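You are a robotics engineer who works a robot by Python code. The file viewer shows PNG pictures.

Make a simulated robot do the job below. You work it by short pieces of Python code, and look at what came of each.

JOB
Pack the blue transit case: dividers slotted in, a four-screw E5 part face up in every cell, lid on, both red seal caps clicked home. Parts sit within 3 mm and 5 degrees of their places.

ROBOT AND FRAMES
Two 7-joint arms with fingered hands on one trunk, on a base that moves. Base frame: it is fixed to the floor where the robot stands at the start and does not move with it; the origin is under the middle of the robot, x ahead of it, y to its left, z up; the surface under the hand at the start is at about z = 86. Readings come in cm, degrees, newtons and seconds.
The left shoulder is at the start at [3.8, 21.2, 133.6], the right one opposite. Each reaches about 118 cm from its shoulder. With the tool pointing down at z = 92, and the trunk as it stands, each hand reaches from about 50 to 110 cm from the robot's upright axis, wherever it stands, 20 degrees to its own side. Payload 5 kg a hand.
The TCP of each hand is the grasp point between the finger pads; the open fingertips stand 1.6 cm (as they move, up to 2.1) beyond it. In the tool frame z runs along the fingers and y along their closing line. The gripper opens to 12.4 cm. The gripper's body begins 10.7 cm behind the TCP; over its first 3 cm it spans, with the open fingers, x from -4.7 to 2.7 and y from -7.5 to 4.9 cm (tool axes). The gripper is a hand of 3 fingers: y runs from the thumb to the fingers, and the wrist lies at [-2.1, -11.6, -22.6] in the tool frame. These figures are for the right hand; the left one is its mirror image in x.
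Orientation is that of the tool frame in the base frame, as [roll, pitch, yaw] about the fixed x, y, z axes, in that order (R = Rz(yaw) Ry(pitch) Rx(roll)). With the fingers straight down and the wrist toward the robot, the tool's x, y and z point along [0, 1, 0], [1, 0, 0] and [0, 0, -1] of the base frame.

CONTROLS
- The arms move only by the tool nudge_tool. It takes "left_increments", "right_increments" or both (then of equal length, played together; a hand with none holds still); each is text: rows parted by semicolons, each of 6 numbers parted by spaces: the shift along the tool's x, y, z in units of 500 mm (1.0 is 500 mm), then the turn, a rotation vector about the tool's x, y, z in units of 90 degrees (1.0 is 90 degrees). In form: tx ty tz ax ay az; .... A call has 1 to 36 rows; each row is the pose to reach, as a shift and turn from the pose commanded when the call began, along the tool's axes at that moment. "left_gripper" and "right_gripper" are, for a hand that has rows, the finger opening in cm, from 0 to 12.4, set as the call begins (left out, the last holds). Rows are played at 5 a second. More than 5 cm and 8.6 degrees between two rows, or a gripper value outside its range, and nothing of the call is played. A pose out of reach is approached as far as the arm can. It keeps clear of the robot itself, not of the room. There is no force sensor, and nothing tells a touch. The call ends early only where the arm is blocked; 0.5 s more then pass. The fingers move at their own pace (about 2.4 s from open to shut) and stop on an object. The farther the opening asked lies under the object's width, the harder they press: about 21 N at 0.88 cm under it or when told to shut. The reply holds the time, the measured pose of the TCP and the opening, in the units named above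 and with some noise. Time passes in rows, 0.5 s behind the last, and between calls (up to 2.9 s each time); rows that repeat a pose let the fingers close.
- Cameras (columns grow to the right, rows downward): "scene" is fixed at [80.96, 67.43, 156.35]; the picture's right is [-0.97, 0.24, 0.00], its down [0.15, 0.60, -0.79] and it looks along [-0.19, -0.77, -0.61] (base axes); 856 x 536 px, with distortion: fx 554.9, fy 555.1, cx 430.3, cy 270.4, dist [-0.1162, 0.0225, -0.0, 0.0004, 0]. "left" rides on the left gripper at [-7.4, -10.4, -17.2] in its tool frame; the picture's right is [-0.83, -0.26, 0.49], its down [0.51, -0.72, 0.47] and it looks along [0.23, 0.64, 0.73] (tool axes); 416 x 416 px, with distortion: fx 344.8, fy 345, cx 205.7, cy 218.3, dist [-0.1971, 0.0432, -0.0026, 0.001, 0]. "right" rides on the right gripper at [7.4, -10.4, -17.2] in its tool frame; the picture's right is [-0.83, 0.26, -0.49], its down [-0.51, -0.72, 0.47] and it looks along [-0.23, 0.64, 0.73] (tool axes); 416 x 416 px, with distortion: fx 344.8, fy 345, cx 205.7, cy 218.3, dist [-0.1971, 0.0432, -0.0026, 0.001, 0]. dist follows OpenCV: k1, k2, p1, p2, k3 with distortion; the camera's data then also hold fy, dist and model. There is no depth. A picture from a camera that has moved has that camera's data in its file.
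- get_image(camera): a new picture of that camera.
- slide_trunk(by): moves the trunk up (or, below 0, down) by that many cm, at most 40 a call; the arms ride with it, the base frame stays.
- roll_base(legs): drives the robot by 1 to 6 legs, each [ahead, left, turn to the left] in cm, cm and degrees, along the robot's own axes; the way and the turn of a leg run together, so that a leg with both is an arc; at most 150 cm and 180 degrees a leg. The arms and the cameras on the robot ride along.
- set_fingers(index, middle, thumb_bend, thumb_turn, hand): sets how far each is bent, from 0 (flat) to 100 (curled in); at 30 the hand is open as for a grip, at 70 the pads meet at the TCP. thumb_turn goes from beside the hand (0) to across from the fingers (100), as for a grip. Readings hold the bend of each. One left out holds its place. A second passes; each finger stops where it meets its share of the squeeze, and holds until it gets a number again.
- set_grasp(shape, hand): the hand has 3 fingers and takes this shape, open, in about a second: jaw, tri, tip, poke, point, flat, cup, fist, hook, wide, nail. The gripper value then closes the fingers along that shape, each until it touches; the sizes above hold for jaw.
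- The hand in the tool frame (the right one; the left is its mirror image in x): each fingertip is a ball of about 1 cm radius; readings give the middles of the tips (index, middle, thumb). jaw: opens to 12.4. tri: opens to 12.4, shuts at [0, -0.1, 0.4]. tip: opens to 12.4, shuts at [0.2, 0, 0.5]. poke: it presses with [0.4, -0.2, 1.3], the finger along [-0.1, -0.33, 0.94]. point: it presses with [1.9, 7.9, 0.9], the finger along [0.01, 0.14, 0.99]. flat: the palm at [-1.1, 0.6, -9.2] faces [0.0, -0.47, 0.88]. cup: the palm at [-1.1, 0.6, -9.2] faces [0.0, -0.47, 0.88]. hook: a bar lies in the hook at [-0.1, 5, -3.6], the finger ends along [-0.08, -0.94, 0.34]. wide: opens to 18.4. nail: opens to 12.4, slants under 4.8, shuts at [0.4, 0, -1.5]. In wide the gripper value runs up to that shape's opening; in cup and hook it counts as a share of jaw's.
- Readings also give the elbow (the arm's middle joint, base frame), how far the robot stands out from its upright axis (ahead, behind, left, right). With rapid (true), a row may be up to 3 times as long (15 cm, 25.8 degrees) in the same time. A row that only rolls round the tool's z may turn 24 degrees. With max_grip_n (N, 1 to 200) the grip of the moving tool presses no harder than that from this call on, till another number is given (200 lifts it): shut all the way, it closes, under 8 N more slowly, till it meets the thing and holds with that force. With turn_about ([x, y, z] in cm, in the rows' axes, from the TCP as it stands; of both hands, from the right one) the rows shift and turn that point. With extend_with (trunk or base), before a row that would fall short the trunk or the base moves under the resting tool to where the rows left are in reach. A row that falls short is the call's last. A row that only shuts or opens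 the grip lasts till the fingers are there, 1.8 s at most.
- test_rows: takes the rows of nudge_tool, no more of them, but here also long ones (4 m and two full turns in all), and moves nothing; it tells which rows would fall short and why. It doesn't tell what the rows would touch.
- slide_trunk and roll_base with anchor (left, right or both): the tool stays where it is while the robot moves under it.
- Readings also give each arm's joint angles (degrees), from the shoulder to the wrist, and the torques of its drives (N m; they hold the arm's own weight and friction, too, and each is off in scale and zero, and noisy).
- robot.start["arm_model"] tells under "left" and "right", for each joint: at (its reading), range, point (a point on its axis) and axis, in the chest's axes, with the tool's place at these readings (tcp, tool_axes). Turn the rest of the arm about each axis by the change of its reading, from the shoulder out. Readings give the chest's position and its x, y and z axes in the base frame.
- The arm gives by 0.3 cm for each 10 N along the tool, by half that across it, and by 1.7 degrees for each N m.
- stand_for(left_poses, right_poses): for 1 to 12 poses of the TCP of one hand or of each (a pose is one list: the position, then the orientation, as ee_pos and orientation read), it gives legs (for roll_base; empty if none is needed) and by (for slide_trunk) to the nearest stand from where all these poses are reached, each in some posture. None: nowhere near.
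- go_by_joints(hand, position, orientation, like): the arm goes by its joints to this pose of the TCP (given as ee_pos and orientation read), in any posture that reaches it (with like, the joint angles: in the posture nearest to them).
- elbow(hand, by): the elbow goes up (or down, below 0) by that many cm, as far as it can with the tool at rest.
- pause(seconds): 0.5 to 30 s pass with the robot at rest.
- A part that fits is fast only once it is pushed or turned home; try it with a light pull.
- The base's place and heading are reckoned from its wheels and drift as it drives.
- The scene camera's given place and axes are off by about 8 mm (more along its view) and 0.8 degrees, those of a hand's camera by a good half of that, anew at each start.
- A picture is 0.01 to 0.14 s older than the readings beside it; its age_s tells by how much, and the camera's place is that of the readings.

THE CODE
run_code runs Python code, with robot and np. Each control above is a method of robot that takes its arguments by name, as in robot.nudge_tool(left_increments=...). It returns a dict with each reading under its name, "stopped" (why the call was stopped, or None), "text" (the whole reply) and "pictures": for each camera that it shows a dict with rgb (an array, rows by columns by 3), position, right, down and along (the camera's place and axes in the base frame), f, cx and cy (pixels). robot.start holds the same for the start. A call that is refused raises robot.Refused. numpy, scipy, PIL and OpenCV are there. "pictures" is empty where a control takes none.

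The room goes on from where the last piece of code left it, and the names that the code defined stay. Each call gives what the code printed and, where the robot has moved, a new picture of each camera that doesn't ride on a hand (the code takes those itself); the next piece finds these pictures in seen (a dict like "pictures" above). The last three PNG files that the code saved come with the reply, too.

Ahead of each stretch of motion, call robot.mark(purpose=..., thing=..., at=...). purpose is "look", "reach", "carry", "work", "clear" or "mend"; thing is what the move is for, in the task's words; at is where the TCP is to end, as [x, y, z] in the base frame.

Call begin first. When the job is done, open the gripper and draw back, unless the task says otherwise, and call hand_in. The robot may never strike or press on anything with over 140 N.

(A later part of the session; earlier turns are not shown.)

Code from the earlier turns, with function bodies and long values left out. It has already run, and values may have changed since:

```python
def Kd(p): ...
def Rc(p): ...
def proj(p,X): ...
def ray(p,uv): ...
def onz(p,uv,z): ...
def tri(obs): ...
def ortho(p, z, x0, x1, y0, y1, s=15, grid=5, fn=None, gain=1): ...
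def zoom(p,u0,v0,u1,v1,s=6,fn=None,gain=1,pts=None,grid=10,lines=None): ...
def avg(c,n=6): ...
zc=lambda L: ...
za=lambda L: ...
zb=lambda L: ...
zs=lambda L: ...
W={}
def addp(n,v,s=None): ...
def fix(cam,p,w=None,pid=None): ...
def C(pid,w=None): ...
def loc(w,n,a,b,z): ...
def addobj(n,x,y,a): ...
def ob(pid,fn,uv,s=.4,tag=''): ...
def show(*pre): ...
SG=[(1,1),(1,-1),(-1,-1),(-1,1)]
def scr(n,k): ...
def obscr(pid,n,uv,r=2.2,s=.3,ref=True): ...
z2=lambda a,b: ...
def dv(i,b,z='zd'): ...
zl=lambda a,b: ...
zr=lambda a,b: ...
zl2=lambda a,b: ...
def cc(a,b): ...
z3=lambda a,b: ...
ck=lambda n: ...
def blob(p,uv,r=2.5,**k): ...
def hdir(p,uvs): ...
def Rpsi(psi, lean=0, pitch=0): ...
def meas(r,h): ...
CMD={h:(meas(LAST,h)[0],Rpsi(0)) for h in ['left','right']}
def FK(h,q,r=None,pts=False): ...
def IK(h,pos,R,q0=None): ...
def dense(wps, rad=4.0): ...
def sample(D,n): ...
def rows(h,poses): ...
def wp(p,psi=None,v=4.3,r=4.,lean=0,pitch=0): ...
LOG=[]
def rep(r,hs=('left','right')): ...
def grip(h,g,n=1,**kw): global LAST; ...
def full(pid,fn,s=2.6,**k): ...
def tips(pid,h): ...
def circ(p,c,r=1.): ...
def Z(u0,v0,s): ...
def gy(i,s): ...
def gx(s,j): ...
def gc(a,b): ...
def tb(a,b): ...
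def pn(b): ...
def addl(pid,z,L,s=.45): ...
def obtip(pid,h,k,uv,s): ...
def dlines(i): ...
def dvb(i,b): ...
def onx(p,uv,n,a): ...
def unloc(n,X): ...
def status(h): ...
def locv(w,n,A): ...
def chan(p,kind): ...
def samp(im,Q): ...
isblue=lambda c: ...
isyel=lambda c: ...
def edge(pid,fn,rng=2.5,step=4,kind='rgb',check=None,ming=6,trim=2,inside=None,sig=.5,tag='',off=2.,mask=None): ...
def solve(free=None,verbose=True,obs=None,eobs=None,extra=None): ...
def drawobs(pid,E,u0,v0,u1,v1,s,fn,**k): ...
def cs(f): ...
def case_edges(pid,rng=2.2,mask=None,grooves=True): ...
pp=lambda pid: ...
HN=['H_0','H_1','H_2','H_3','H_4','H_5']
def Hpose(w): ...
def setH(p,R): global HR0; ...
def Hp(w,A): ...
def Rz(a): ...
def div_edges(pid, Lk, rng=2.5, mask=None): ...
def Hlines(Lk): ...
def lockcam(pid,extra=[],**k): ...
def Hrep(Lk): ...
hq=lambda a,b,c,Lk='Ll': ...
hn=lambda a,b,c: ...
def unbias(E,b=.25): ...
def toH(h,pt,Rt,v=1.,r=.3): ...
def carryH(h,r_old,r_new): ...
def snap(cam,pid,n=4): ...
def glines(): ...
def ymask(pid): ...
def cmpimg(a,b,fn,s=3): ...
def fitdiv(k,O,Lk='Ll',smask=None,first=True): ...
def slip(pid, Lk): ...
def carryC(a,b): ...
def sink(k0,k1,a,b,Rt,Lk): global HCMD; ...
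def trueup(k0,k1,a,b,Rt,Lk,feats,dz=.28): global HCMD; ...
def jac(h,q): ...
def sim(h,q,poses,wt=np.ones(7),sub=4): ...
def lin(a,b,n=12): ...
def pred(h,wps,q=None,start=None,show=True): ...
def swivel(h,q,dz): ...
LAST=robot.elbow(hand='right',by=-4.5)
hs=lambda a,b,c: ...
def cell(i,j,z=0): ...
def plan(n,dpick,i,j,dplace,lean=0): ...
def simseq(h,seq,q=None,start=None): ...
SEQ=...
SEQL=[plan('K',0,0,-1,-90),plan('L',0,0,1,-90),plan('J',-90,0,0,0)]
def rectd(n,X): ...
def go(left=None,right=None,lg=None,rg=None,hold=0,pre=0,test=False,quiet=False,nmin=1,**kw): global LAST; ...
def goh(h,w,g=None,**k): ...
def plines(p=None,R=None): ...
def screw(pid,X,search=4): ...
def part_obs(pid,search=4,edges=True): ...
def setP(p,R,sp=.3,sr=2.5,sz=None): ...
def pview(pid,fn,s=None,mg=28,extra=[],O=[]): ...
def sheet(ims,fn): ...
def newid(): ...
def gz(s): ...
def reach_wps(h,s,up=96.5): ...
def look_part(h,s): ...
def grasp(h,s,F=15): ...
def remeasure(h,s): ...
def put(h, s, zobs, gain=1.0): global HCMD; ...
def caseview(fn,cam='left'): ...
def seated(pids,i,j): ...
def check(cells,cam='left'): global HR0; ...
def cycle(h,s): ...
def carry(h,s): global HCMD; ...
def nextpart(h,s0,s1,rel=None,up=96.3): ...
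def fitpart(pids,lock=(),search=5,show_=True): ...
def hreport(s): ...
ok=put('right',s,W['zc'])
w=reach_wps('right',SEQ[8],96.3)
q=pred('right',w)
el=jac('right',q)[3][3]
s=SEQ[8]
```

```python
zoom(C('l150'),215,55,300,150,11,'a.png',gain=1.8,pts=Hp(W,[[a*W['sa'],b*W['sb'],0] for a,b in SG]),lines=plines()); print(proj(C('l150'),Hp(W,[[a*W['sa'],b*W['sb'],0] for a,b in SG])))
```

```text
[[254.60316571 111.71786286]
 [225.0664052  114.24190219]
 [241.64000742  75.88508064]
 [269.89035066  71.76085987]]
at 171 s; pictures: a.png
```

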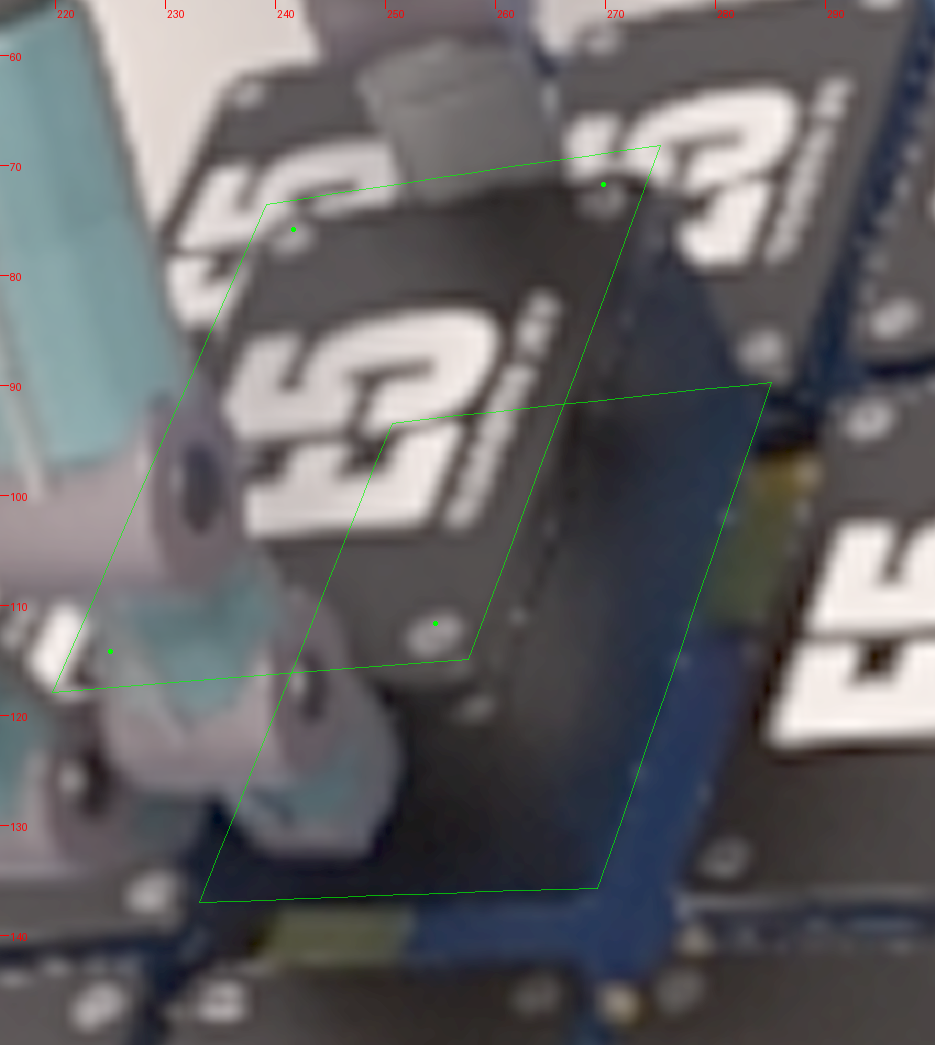

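```python
s=SEQ[8]
O,E=part_obs('r150',3)
for k,zz in ((0,(434,634)),(2,(291,236)),(3,(601,200))):
    a,b=SG[k]; f=lambda w,a=a,b=b:Hp(w,[a*w['sa'],b*w['sb'],0])
    uv=np.array(Z(215,55,11)(*zz)); print(k,uv,proj(C('l150'),f(W)))
    O.append(('l150',f,uv,.5,f'sc{k}'))
rr=solve(HN,obs=O,eobs=E); hreport(s)
```

```text
0 [254.45454545 112.63636364] [254.60316571 111.71786286]
2 [241.45454545  76.45454545] [241.64000742  75.88508064]
3 [269.63636364  73.18181818] [269.89035066  71.76085987]
r150 0.08; l150 0.29
worst [('l150', 'sc3', [0.2, -0.4]), ('l150', 'sc2', [0.2, 0.4]), ('l150', 'sc0', [0.1, -0.2]), ('r150', 'sc3', [0.0, -0.1]), ('r150', 'e11-4[9]', [-0.1, 0.1]), ('r150', 'sc0', [0.0, 0.1])]
bottom middle vs cell [ 0.15 -0.04 91.51] rot err [-0.2  -0.38 -0.03]
at 171 s; pictures: none, as the robot has not moved
```

```python
robot.mark(purpose='carry',thing='E5 part',at=list(cell(2,0,92.8)))
ok=put('right',s,91.35); print(ok)
```

```text
left to fall 1.55
right t=172.4 pos [ 59.73 -17.42  92.74] err [ 0.   -0.11 -0.07] rot [-0.28  0.07 -0.22] gap 7.6 elbow [24.07, -46.07, 97.88] q [41.4, 32.9, -19.5, 106.6, 73.9, -94.6, -51.4]
tips [[0.8, 4.6, 0.42], [-1.63, 4.72, 0.5], [0.07, -4.97, 0.39]] tq [35.62, 14.1, 17.07, 9.11, 0.89, 0.56, 0.13]
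screw shift in hand picture [[0.0, 0.1], [0.0, -0.1]]
True
at 172 s; pictures: scene, a.png
```

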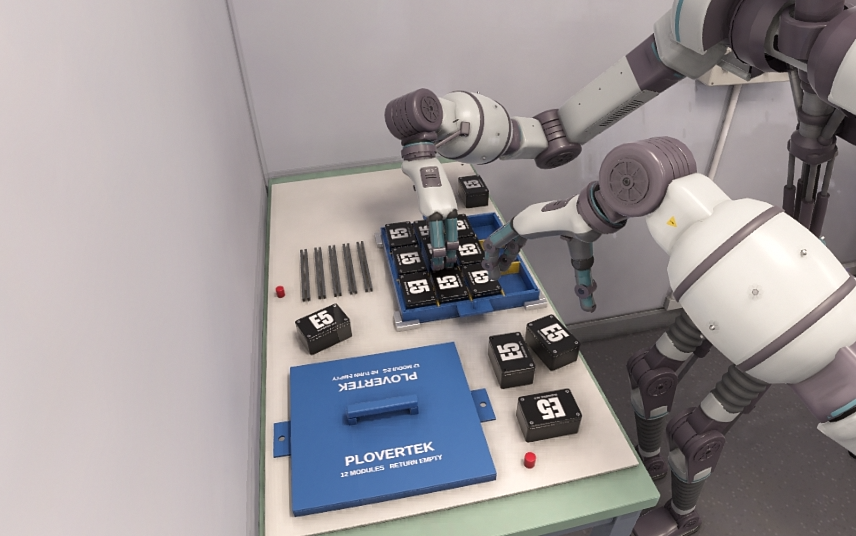

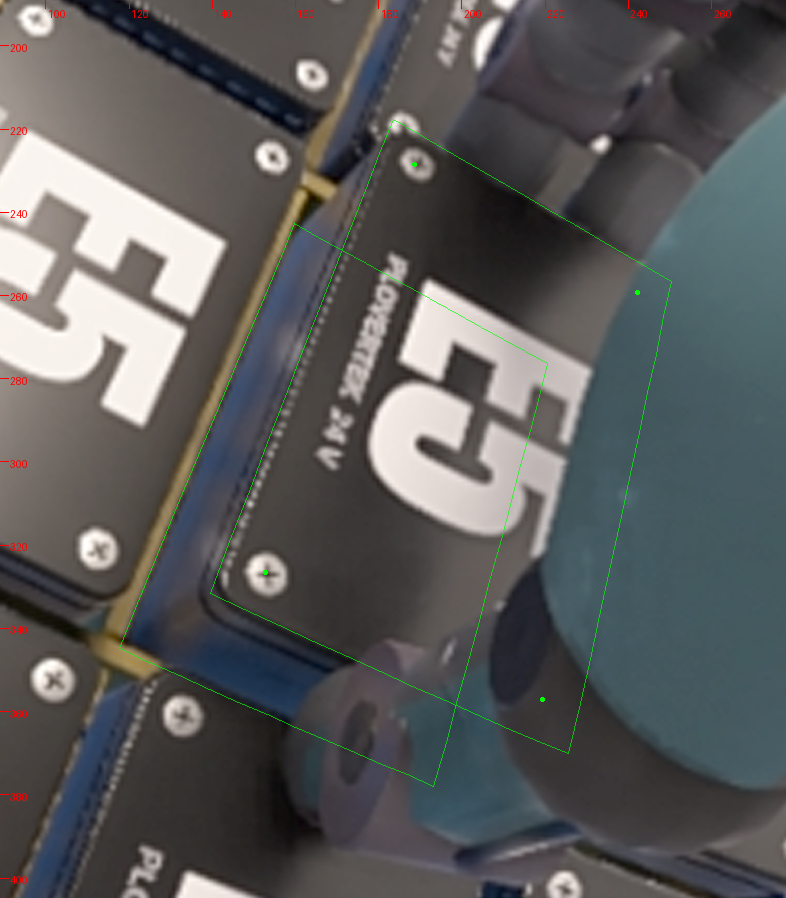

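```python
c=CMD['right']
for P,ps in (([51,-43,104],50),([54,-42,104],55),([52,-42,103],45)):
    w=[wp([c[0][0],c[0][1],97.5],c[1],v=3,r=3),wp(P,ps)]
    pred('right',w)
```

```text
right 10 rows; q end [ 17.  49.  20. 119.  80. -93. -31.] margins [ 83.  56. 127.  25.  84.  18. 121.] elbow end [  8. -58. 103.] y -58..-46 zmin 98; wrist end [ 45. -53. 127.] xmax 61 ymin -53 err 0.0
right 10 rows; q end [ 24.  49.  14. 115.  81. -94. -34.] margins [ 90.  56. 128.  29.  83.  18. 121.] elbow end [ 11. -58. 104.] y -58..-46 zmin 98; wrist end [ 49. -53. 127.] xmax 61 ymin -53 err 0.0
right 10 rows; q end [ 17.  48.  19. 120.  75. -91. -26.] margins [ 83.  56. 128.  24.  87.  18. 121.] elbow end [  8. -57. 102.] y -57..-46 zmin 98; wrist end [ 45. -52. 126.] xmax 61 ymin -52 err 0.0
at 172 s; pictures: none, as the robot has not moved
```

```python
print(LAST['stands out'],LAST['right_elbow'])
print([(r['right_elbow'],r['stands out']) for r in LOG if r['right_elbow'][1]<-52][:6])
def camview(h,P,R):
    s_=1 if h=='right' else -1
    pos=np.array(P)+R@[7.4*s_,-10.4,-17.2]; al=R@[-.23*s_,.64,.73]; return pos.round(1),(pos+al*(90-pos[2])/al[2]).round(1)
for P,ps in (([58,-36,106],55),([62,-38,106],70),([64,-36,106],88),([52,-36,106],35),([56,-38,104],40),([68,-38,104],88),([50,-38,104],20)):
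    w=[wp([c[0][0],c[0][1],97.5],c[1],v=3,r=3),wp(P,ps)]
    print(P,ps,camview('right',P,Rpsi(ps))); pred('right',w)
```

```text
[66.9, 26.0, 66.8, 55.4] [24.07, -46.07, 97.88]
[([15.76, -56.52, 103.57], [63.8, 26.0, 66.8, 66.3]), ([24.12, -52.54, 103.46], [71.8, 26.0, 66.8, 63.6]), ([22.95, -52.05, 102.35], [71.7, 26.0, 66.8, 63.3]), ([22.95, -52.05, 102.35], [71.7, 26.0, 66.8, 63.3]), ([17.1, -53.65, 100.86], [60.7, 26.0, 66.8, 62.8]), ([16.37, -53.04, 99.97], [61.0, 26.0, 66.8, 62.4])]
[58, -36, 106] 55 (array([ 46. , -40.3, 123.2]), array([ 71.2, -22.4,  90. ]))
right 9 rows; q end [ 35.  46.   4. 115.  77. -95. -28.] margins [101.  56. 128.  29.  87.  18. 121.] elbow end [ 18. -56. 104.] y -56..-46 zmin 98; wrist end [ 53. -47. 129.] xmax 61 ymin -47 err 0.0
[62, -38, 106] 70 (array([ 51.5, -45.2, 123.2]), array([ 71.3, -21.5,  90. ]))
right 9 rows; q end [  44.   46.   -3.  103.   83. -100.  -45.] margins [108.  56. 128.  35.  81.  15. 121.] elbow end [ 23. -55. 106.] y -55..-46 zmin 98; wrist end [ 60. -50. 129.] xmax 61 ymin -50 err 0.0
[64, -36, 106] 88 (array([ 56.2, -46.1, 123.2]), array([ 67.7, -17.4,  90. ]))
right 9 rows; q end [  52.   43.  -10.   95.   87. -107.  -59.] margins [108.  56. 128.  36.  77.   8. 113.] elbow end [ 27. -53. 107.] y -53..-46 zmin 98; wrist end [ 66. -48. 129.] xmax 66 ymin -48 err 0.0
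[52, -36, 106] 35 (array([ 39.2, -35.9, 123.2]), array([ 69.1, -27.8,  90. ]))
right 11 rows; q end [ 22.  45.  14. 129.  67. -94.  -8.] margins [ 88.  56. 128.  15.  88.  18. 121.] elbow end [ 11. -56. 101.] y -56..-46 zmin 98; wrist end [ 44. -44. 129.] xmax 61 ymin -44 err 0.0
[56, -38, 104] 40 (array([ 43.3, -39. , 121.2]), array([ 70.5, -29. ,  90. ]))
right 10 rows; q end [ 26.  46.  10. 120.  69. -91. -17.] margins [ 92.  56. 128.  24.  88.  18. 121.] elbow end [ 13. -56. 102.] y -56..-46 zmin 98; wrist end [ 49. -47. 127.] xmax 61 ymin -47 err 0.0
[68, -38, 104] 88 (array([ 60.2, -48.1, 121.2]), array([ 71. , -21.1,  90. ]))
right 9 rows; q end [  56.   42.  -13.   86.   85. -107.  -65.] margins [108.  56. 128.  36.  79.   8. 107.] elbow end [ 30. -52. 108.] y -52..-46 zmin 98; wrist end [ 70. -50. 127.] xmax 70 ymin -50 err 0.0
[50, -38, 104] 20 (array([ 37.7, -34.6, 121.2]), array([ 66.8, -34.5,  90. ]))
right 13 rows; q end [ 15.  43.  19. 133.  57. -93.   2.] margins [ 81.  56. 128.  11.  88.  18. 121.] elbow end [  7. -55.  99.] y -55..-46 zmin 98; wrist end [ 40. -44. 127.] xmax 61 ymin -44 err 0.0
at 172 s; pictures: none, as the robot has not moved
```

```python
P=[61,-36.5,105]
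robot.mark(purpose='clear',thing='E5 part',at=P)
w=[wp([c[0][0],c[0][1],98],c[1],v=3,r=3),wp(P,78)]
pred('right',w); goh('right',w,8.8,pre=2); print(LAST['stands out'])
check([(2,0)])
k='r'+newid(); snap('right',k); full(k,'b.png',2)
```

```text
right 9 rows; q end [  44.   45.   -4.  103.   86. -102.  -50.] margins [108.  56. 128.  35.  78.  13. 121.] elbow end [ 23. -55. 105.] y -55..-46 zmin 98; wrist end [ 61. -48. 128.] xmax 61 ymin -48 err 0.0
right t=175.9 pos [ 61.12 -36.55 104.95] err [ 0.12 -0.05 -0.05] rot [ 0.39 -0.08  0.  ] gap 8.85 elbow [22.14, -56.67, 107.04] q [44.6, 48.2, -7.3, 102.2, 88.1, -98.8, -50.5]
[66.8, 26.0, 66.8, 65.6]
(2, 0) 8 screws; off [ 0.04  0.   91.33] rot [-0.2 -0.   0.1] sd z 0.05
at 176 s; pictures: scene, a.png, b.png
```

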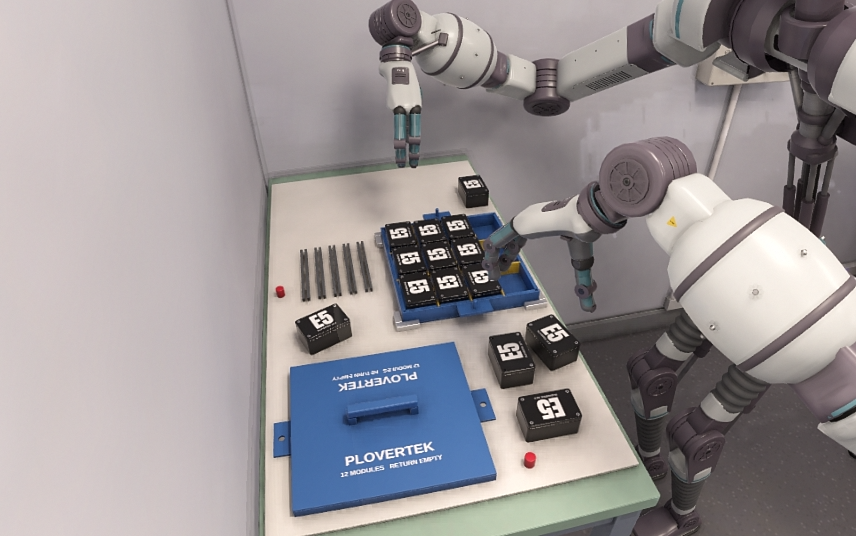

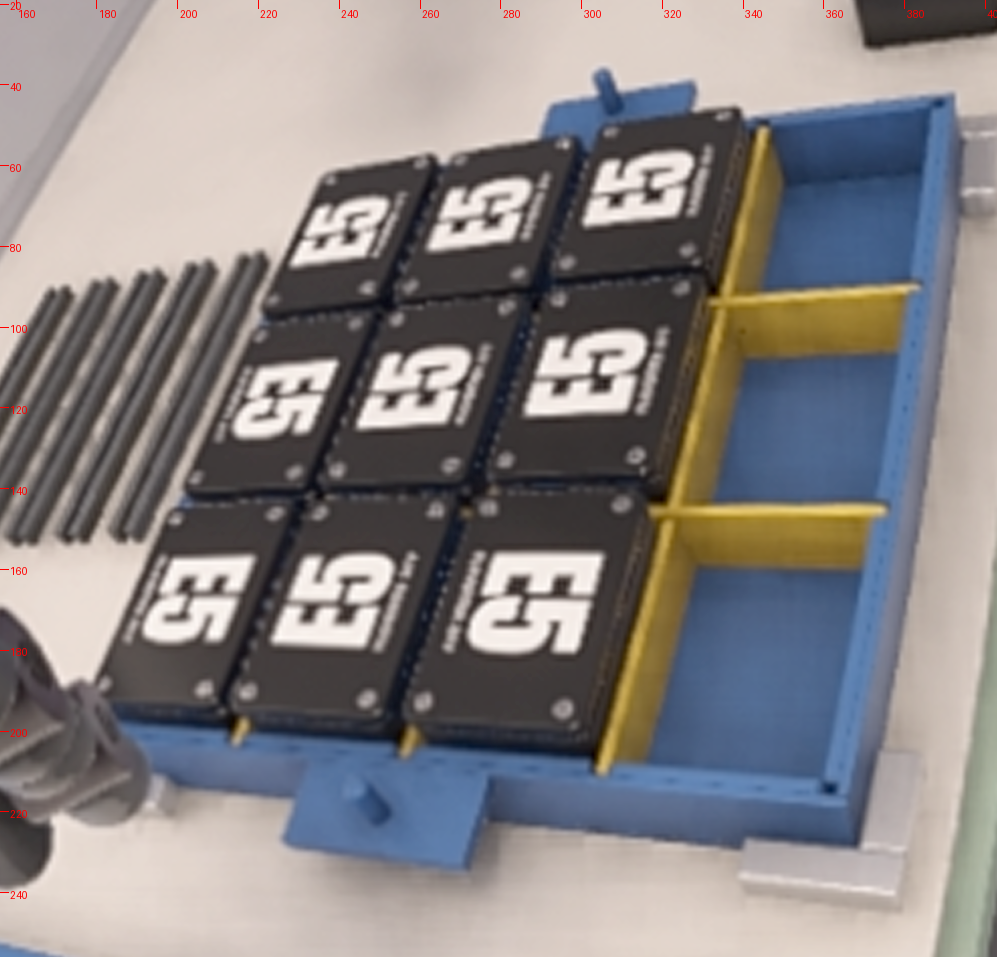

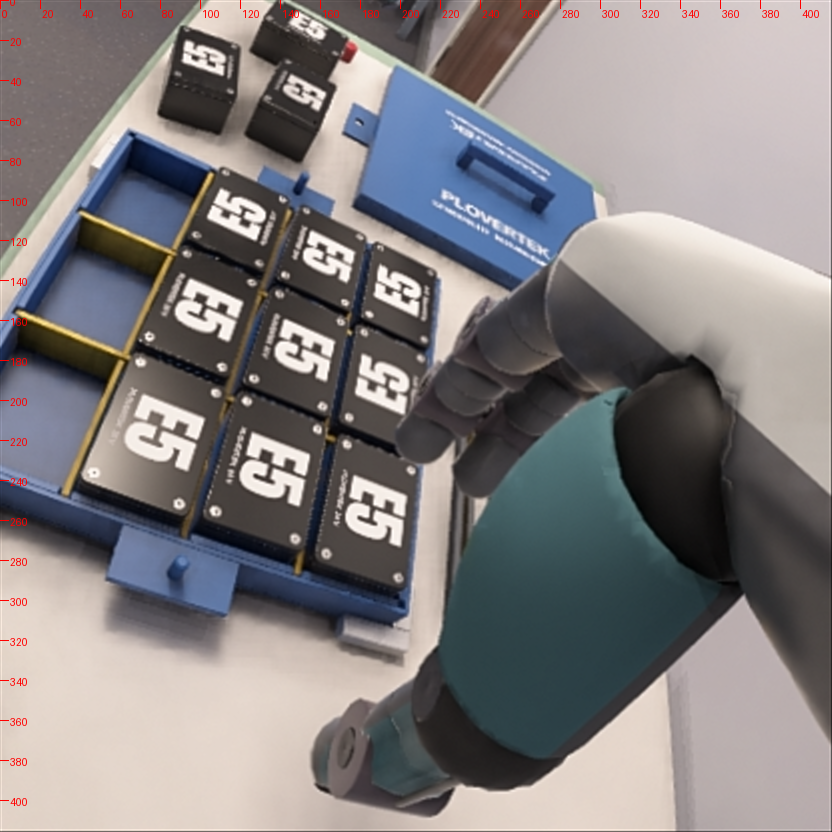

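```python
ZG=90.8
s=SEQL[0]; p=np.array([W['K_x'],W['K_y'],0]); R=Rpsi(s['psi'])
robot.mark(purpose='reach',thing='E5 part',at=[p[0],p[1],ZG])
w=[wp(p+[0,0,97.5],R,r=2.5),wp(p+[0,0,94.3],R,v=2)]
pred('left',w); goh('left',w,s['w']+1.2,nmin=5)
k=look_part('left',s); pview(k,'b.png',extra=[circ(C(k),t,.9) for t in tips(k,'left')]); full(k,'a.png',2)
```

```text
left 7 rows; q end [ 52.  53. -52. 130.  70. -66. -15.] margins [113.  76.  95.   9.  92.  41. 157.] elbow end [ 24.  58. 110.] y 58..58 zmin 110; wrist end [ 46.  20. 117.] xmax 46 ymin 20 err 0.0
left t=177.6 pos [46.6  8.3 94.3] err [-0.03  0.16  0.  ] rot [0.15 0.24 0.01] gap 9.58 elbow [23.86, 57.67, 109.61] q [52.0, 52.7, -51.8, 129.8, 70.7, -66.1, -15.2]
[('l155', 'sc0', [-0.1, -0.2]), ('l155', 'sc1', [-0.2, -0.2]), ('l155', 'sc2', [0.3, 0.2])]
K seen at [46.78  8.37 90.93] shift [0.16 0.23] turn -0.12
at 178 s; pictures: scene, b.png, a.png
```

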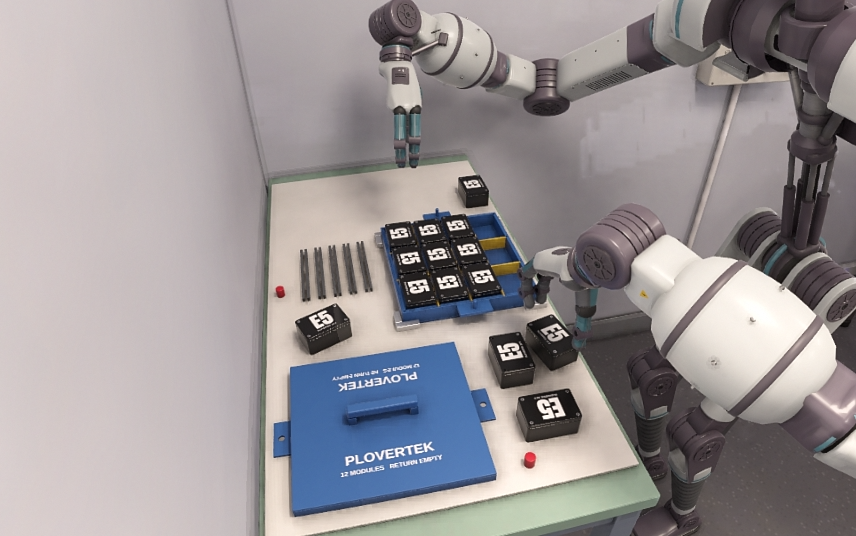

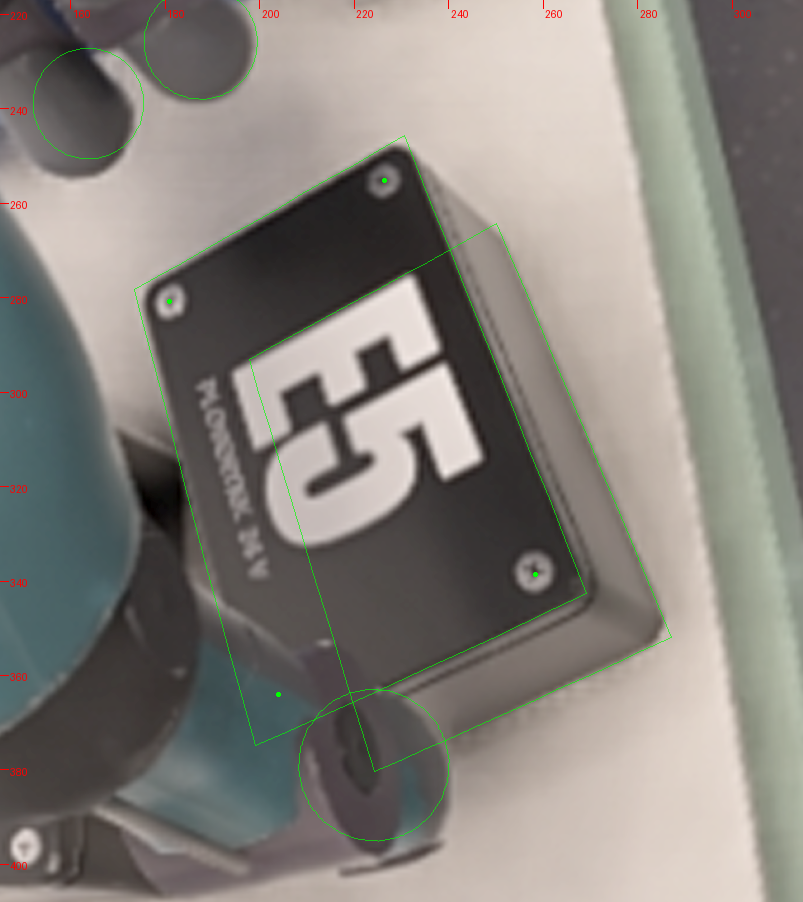

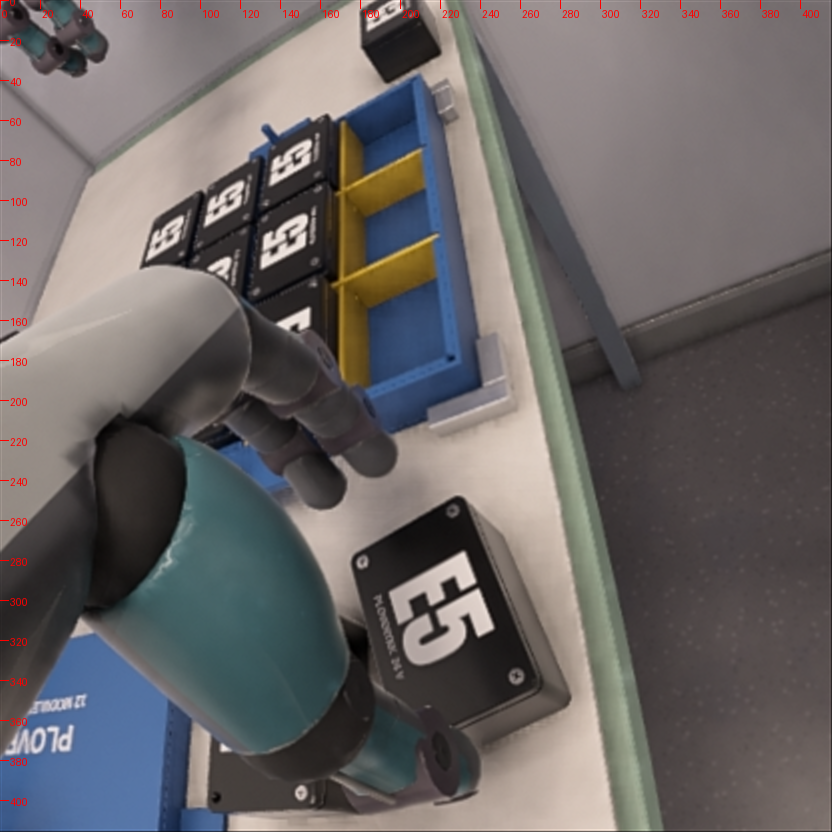

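```python
pred('left',[wp([46.7,8.2,97.8],s['psi']),wp(cell(0,-1,97.8),s['psi2']),wp(cell(0,-1,92),s['psi2'])])
cycle('left',s)
```

```text
left 12 rows; q end [ 63.  11. -69. 106.  58. -73. -11.] margins [104.  34.  78.  13.  92.  38. 158.] elbow end [ 40.  27. 102.] y 27..57 zmin 102; wrist end [ 50. -14. 115.] xmax 50 ymin -14 err 0.0
left t=178.9 pos [46.65  8.41 90.63] err [-0.06  0.16 -0.17] rot [0.15 0.24 0.01] gap 9.58 elbow [22.88, 57.18, 108.15] q [49.4, 52.4, -53.2, 127.6, 68.5, -63.4, -17.4]
left t=180.7 pos [46.6   8.4  90.65] err [-0.11  0.15 -0.15] rot [0.15 0.24 0.01] gap 7.76 elbow [22.68, 57.39, 108.78] q [49.4, 52.4, -53.2, 127.7, 68.4, -63.5, -17.3]
tips [[-0.83, 4.7, 0.5], [1.47, 4.83, 0.38], [0.0, -4.84, 0.35]] [46.0, 45.0, 45.0, 99.0]
[('l156', 'sc0', [0.7, -0.1]), ('l156', 'sc1', [-0.2, 0.2]), ('l156', 'sc2', [0.2, -0.2]), ('l156', 'e1-1-4[3]', [-0.3, 0.1])]
in grip: shift [-0.01  0.28  0.05] turn [-0.65, 0.58, -0.51]
left 13 rows; q end [ 66.  10. -68. 108.  58. -75.  -8.] margins [103.  33.  79.  13.  92.  38. 155.] elbow end [ 41.  26. 104.] y 26..58 zmin 104; wrist end [ 49. -15. 118.] xmax 49 ymin -15 err 0.0
left t=183.7 pos [ 47.28 -26.16  95.34] err [0.03 0.13 0.1 ] rot [-0.01 -0.1  -0.01] gap 7.68 elbow [40.76, 26.39, 103.8] q [65.8, 10.0, -67.9, 107.8, 58.1, -75.3, -8.4]
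case edge points 40
[('l157', 'sc0', [0.0, -0.1]), ('l157', 'sc1', [-0.0, 0.1]), ('l157', 'sc2', [-0.1, 0.0]), ('s157', 'sc3', [0.1, 0.3]), ('r157', 'sc3', [-0.2, -0.1])]
bottom middle vs cell [-0.07 -0.14 91.63] rot err [-0.16 -0.69  0.  ] sd [0.02, 0.03, 0.04, 0.45, 0.81, 0.25]
[66.8, 26.0, 34.2, 65.6]
at 184 s; pictures: scene, a.png
```

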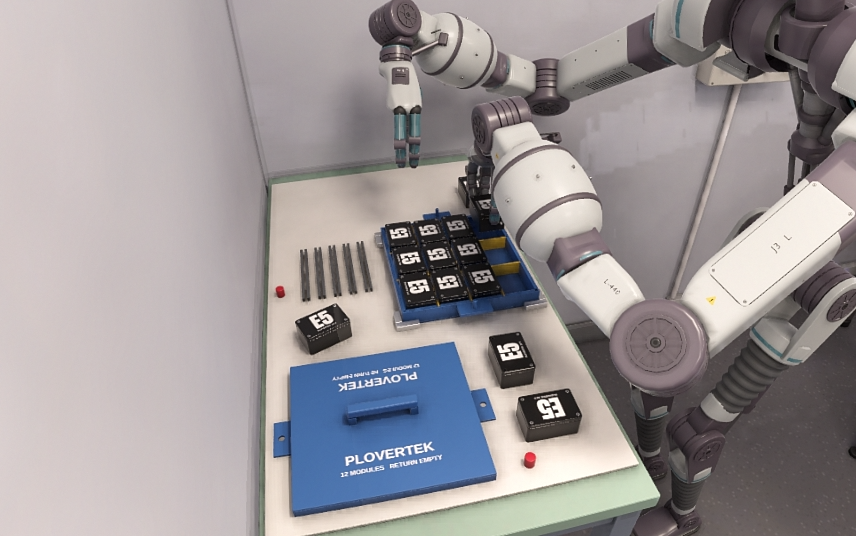

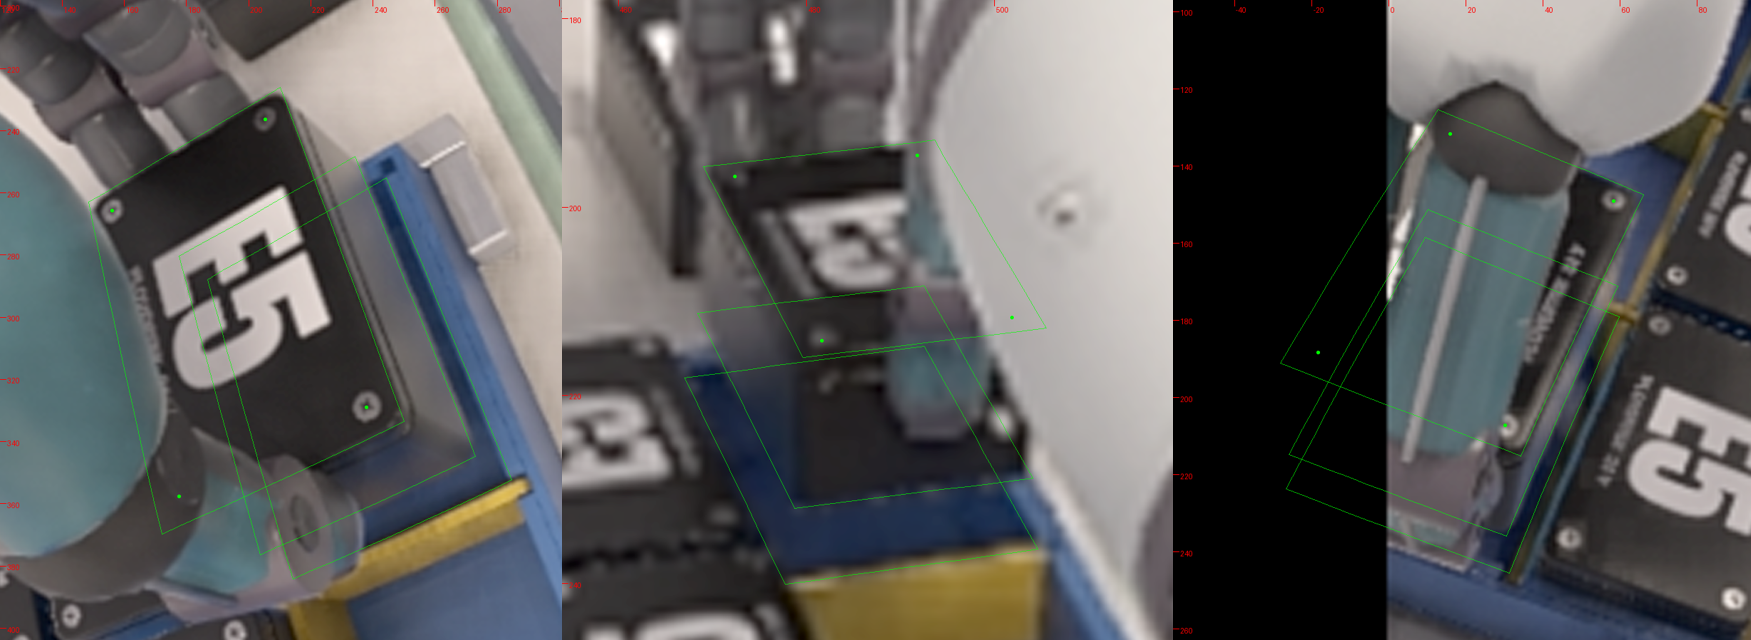

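```python
robot.mark(purpose='carry',thing='E5 part',at=list(cell(0,-1,91.6)))
ok=put('left',s,W['zc']); print(ok)
if ok:
    nextpart('left',SEQL[0],SEQL[1],up=97); check([(0,-1)],'right')
```

```text
left to fall 0.66
left t=185.1 pos [ 47.29 -26.15  91.77] err [-0.06  0.01  0.09] rot [ 0.12  0.15 -0.1 ] gap 7.68 elbow [39.83, 26.58, 102.43] q [63.6, 10.7, -69.2, 105.8, 57.0, -72.8, -10.5]
tips [[-0.88, 4.86, 0.47], [1.5, 4.9, 0.45], [0.0, -4.84, 0.35]] tq [21.68, -6.33, 10.91, 9.57, 0.5, 1.63, 0.27]
screw shift in hand picture [[0.0, 0.0], [-0.2, -0.1]]
True
left 16 rows; q end [ 38.  58. -39. 136.  29. -81.  55.] margins [104.  33.  78.   7. 106.  32. 117.] elbow end [ 16.  61. 110.] y 26..61 zmin 103; wrist end [ 42.  25. 117.] xmax 50 ymin -15 err 0.0
left t=190.0 pos [52.96 21.99 94.41] err [-0.05 -0.02  0.11] rot [0.11 0.09 0.02] gap 9.27 elbow [16.86, 60.64, 109.62] q [38.6, 58.1, -39.2, 135.8, 29.7, -81.1, 55.6]
[66.8, 26.0, 69.6, 65.6]
[('l159', 'sc0', [0.2, -0.0]), ('l159', 'sc1', [-0.1, 0.3]), ('l159', 'sc2', [-0.4, -0.4]), ('l159', 'e010[11]', [-0.1, 0.1]), ('l159', 'e110[15]', [-0.1, 0.1])]
L seen at [53.   21.96 90.99] shift [-0.02 -0.05] turn 0.0
(0, -1) 2 screws; off [-0.07  0.02 91.27] rot [-0.1  0.4  1.2] sd z 0.17
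at 190 s; pictures: scene, b.png, a.png
```

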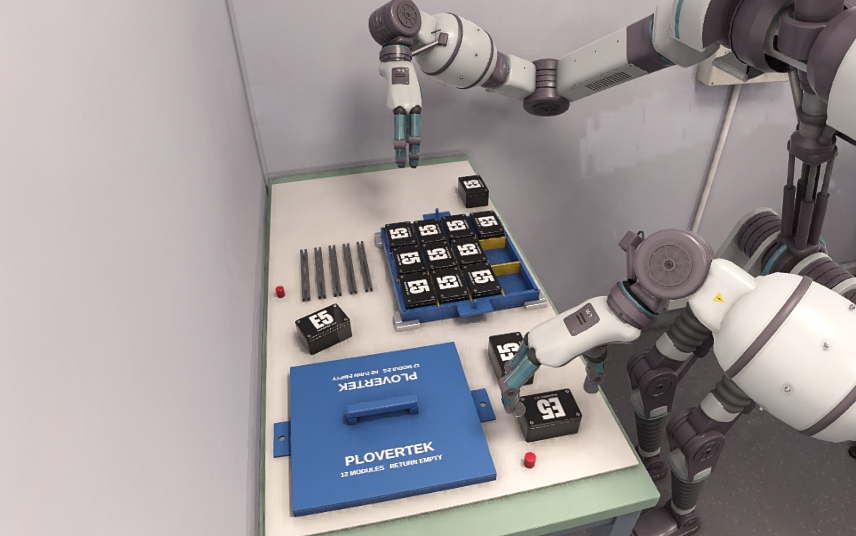

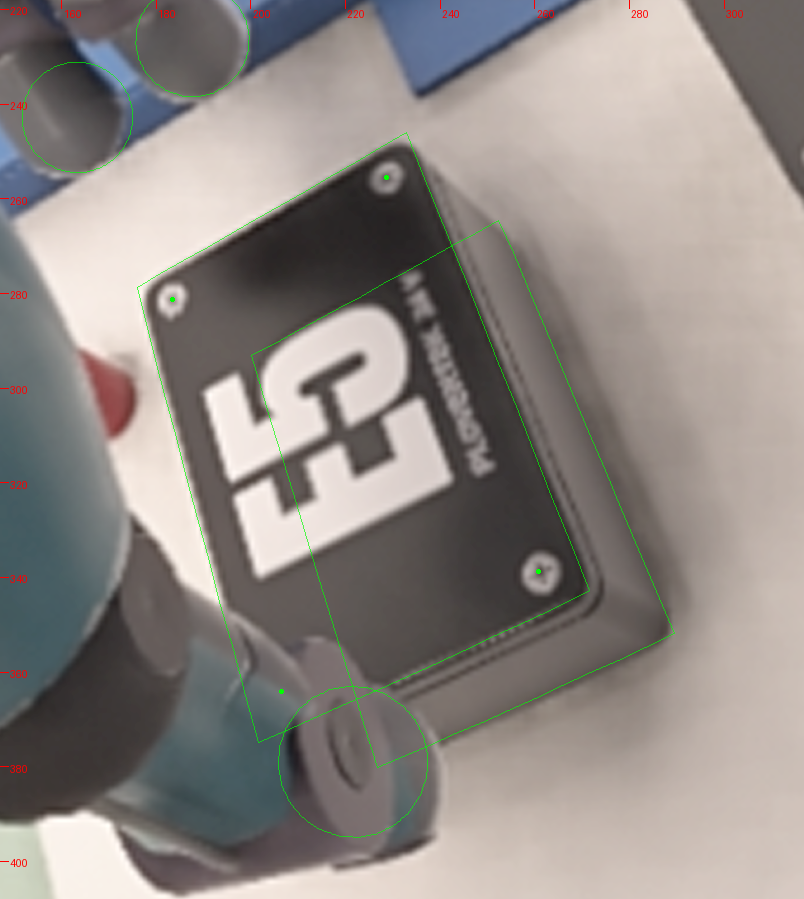

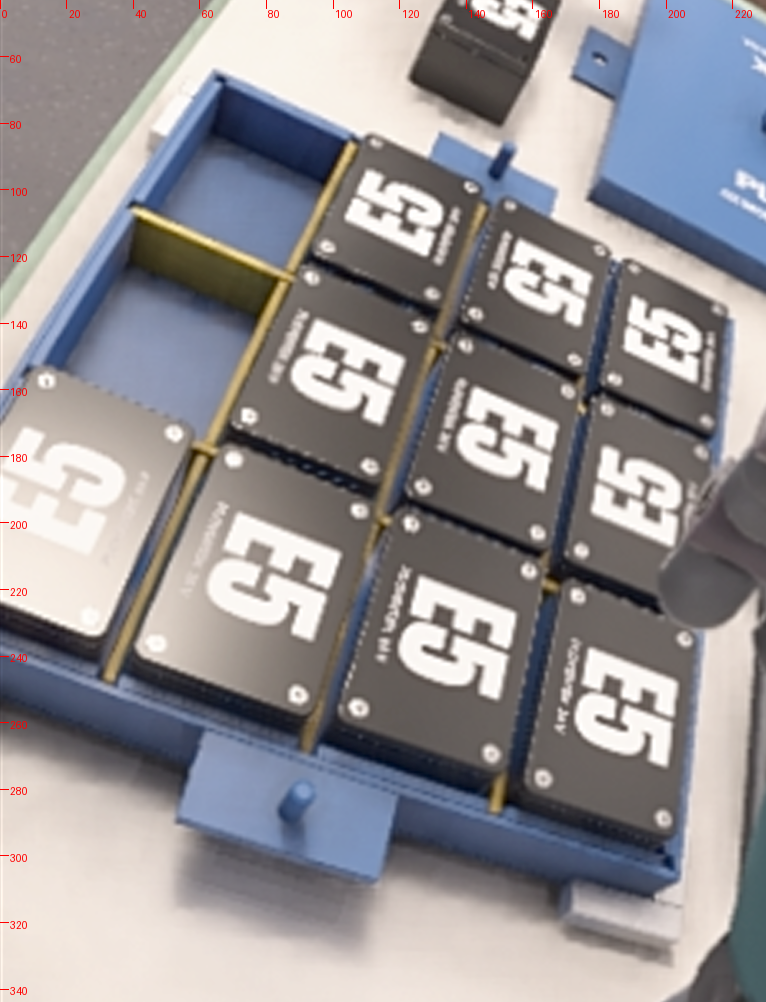

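```python
s=SEQL[1]; cycle('left',s)
```

```text
left t=191.2 pos [52.89 21.95 90.84] err [-0.12 -0.04  0.04] rot [0.11 0.19 0.02] gap 9.27 elbow [15.54, 60.29, 108.08] q [35.7, 57.5, -40.5, 133.7, 26.0, -77.8, 55.7]
left t=192.7 pos [52.89 21.95 90.87] err [-0.12 -0.04  0.07] rot [0.11 0.09 0.02] gap 7.6 elbow [15.85, 60.63, 108.43] q [35.6, 57.5, -40.5, 133.7, 25.9, -77.8, 55.7]
tips [[-0.93, 4.6, 0.45], [1.46, 4.72, 0.49], [-0.02, -5.13, 0.48]] [47.0, 46.0, 44.0, 99.0]
[('l162', 'sc0', [0.1, -0.2]), ('l162', 'sc1', [-0.2, 0.2]), ('l162', 'sc2', [0.0, -0.1])]
in grip: shift [-0.43 -0.05  0.  ] turn [0.01, -0.06, -0.72]
left 16 rows; q end [ 62.  30. -61. 120.  68. -74. -16.] margins [102.  53.  86.   6.  96.  32. 116.] elbow end [ 36.  42. 105.] y 42..61 zmin 105; wrist end [ 50.   3. 118.] xmax 50 ymin 3 err 0.0
left t=196.3 pos [47.67 -8.76 95.38] err [-0.13  0.08  0.09] rot [ 0.24 -0.02 -0.02] gap 7.55 elbow [35.31, 42.42, 104.43] q [61.5, 29.9, -60.6, 120.2, 67.7, -74.9, -16.1]
case edge points 48
[('l163', 'sc0', [0.1, -0.0]), ('l163', 'sc1', [-0.2, -0.2]), ('l163', 'sc2', [-0.0, 0.1]), ('s163', 'sc0', [-0.1, -0.1]), ('s163', 'sc1', [0.0, 0.5]), ('s163', 'sc3', [0.1, 0.0])]
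bottom middle vs cell [-0.13 -0.08 91.62] rot err [ 0.26 -0.58  0.02] sd [0.02, 0.04, 0.06, 0.52, 0.75, 0.25]
[66.8, 26.0, 51.2, 65.6]
at 196 s; pictures: scene, a.png
```

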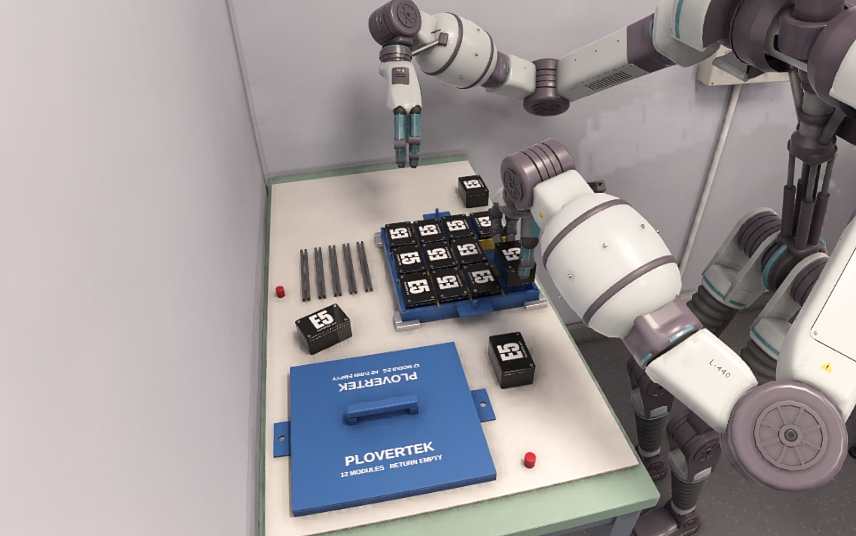

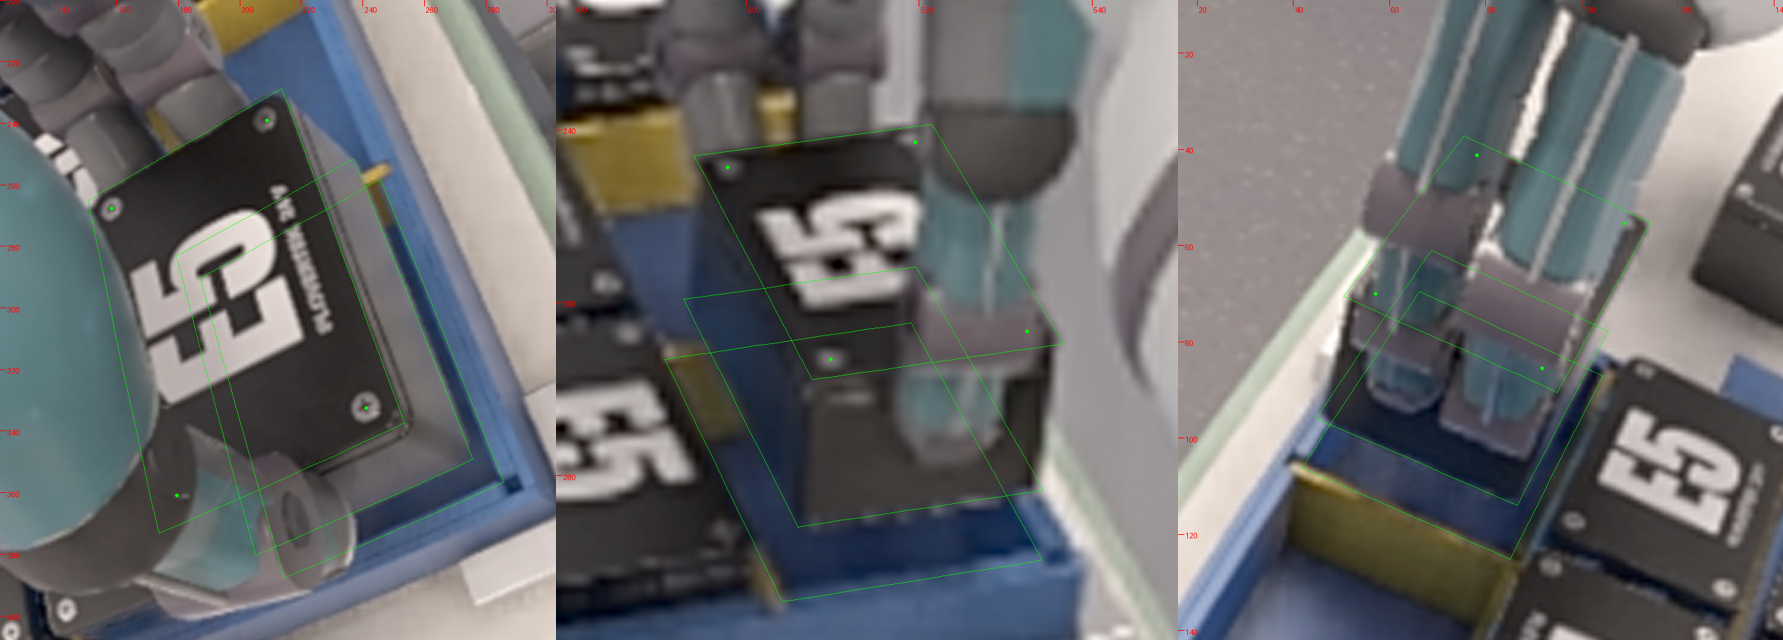

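```python
robot.mark(purpose='carry',thing='E5 part',at=list(cell(0,1,91.6)))
ok=put('left',s,W['zc']); print(ok)
c=CMD['left']; J=np.array([W['J_x'],W['J_y'],0]); zz=np.array([0,0,1.])
for a,b in ((W['J_a'],-91.4),(W['J_a']-90,-1.4)):
    print(a,b)
    w=[wp([c[0][0],c[0][1],97],c[1]),wp(J+zz*97,a),wp(J+zz*90.8,a)]; pred('left',w)
    w+=[wp(J+zz*97.8,a),wp(cell(0,0,97.8),b),wp(cell(0,0,92.7),b)]; pred('left',w)
```

```text
left to fall 0.6
left t=197.7 pos [47.95 -8.54 91.68] err [-0.01  0.21  0.01] rot [-0.13 -0.1   0.01] gap 7.55 elbow [34.05, 42.41, 103.31] q [58.8, 30.5, -61.6, 118.1, 66.1, -71.9, -19.0]
tips [[-0.92, 4.5, 0.53], [1.54, 4.67, 0.44], [-0.02, -5.13, 0.48]] tq [19.47, 4.17, 9.65, 7.82, 0.77, 1.57, 0.26]
screw shift in hand picture [[0.1, -0.1], [-0.4, -0.3], [-0.0, 0.1]]
True
20.913904433511302 -91.4
left 19 rows; q end [ 66.   7. -52.  77.   8. -90.  66.] margins [102.  30.  86.  24.  96.  21. 106.] elbow end [ 42.  25. 105.] y 25..43 zmin 104; wrist end [ 72.  -7. 113.] xmax 72 ymin -7 err 0.0
left 35 rows; q end [ 62.  21. -65. 114.  62. -73. -14.] margins [101.  30.  82.  24.  96.  20. 107.] elbow end [ 38.  35. 103.] y 25..43 zmin 103; wrist end [ 50.  -6. 115.] xmax 72 ymin -7 err 0.0
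-69.0860955664887 -1.4
left 13 rows; q end [ 74.  15. -55.  65.  72. -66. -35.] margins [ 95.  38.  86.  25.  92.  40. 137.] elbow end [ 45.  31. 110.] y 31..43 zmin 104; wrist end [ 81.   7. 113.] xmax 81 ymin 3 err 0.0
left 24 rows; q end [  54.    9.  -71.  121.    5. -112.   72.] margins [ 94.  31.  76.  22.  92.   1. 100.] elbow end [34. 25. 97.] y 25..43 zmin 97; wrist end [ 36. -15. 115.] xmax 81 ymin -15 err 0.0
at 198 s; pictures: scene, a.png
```

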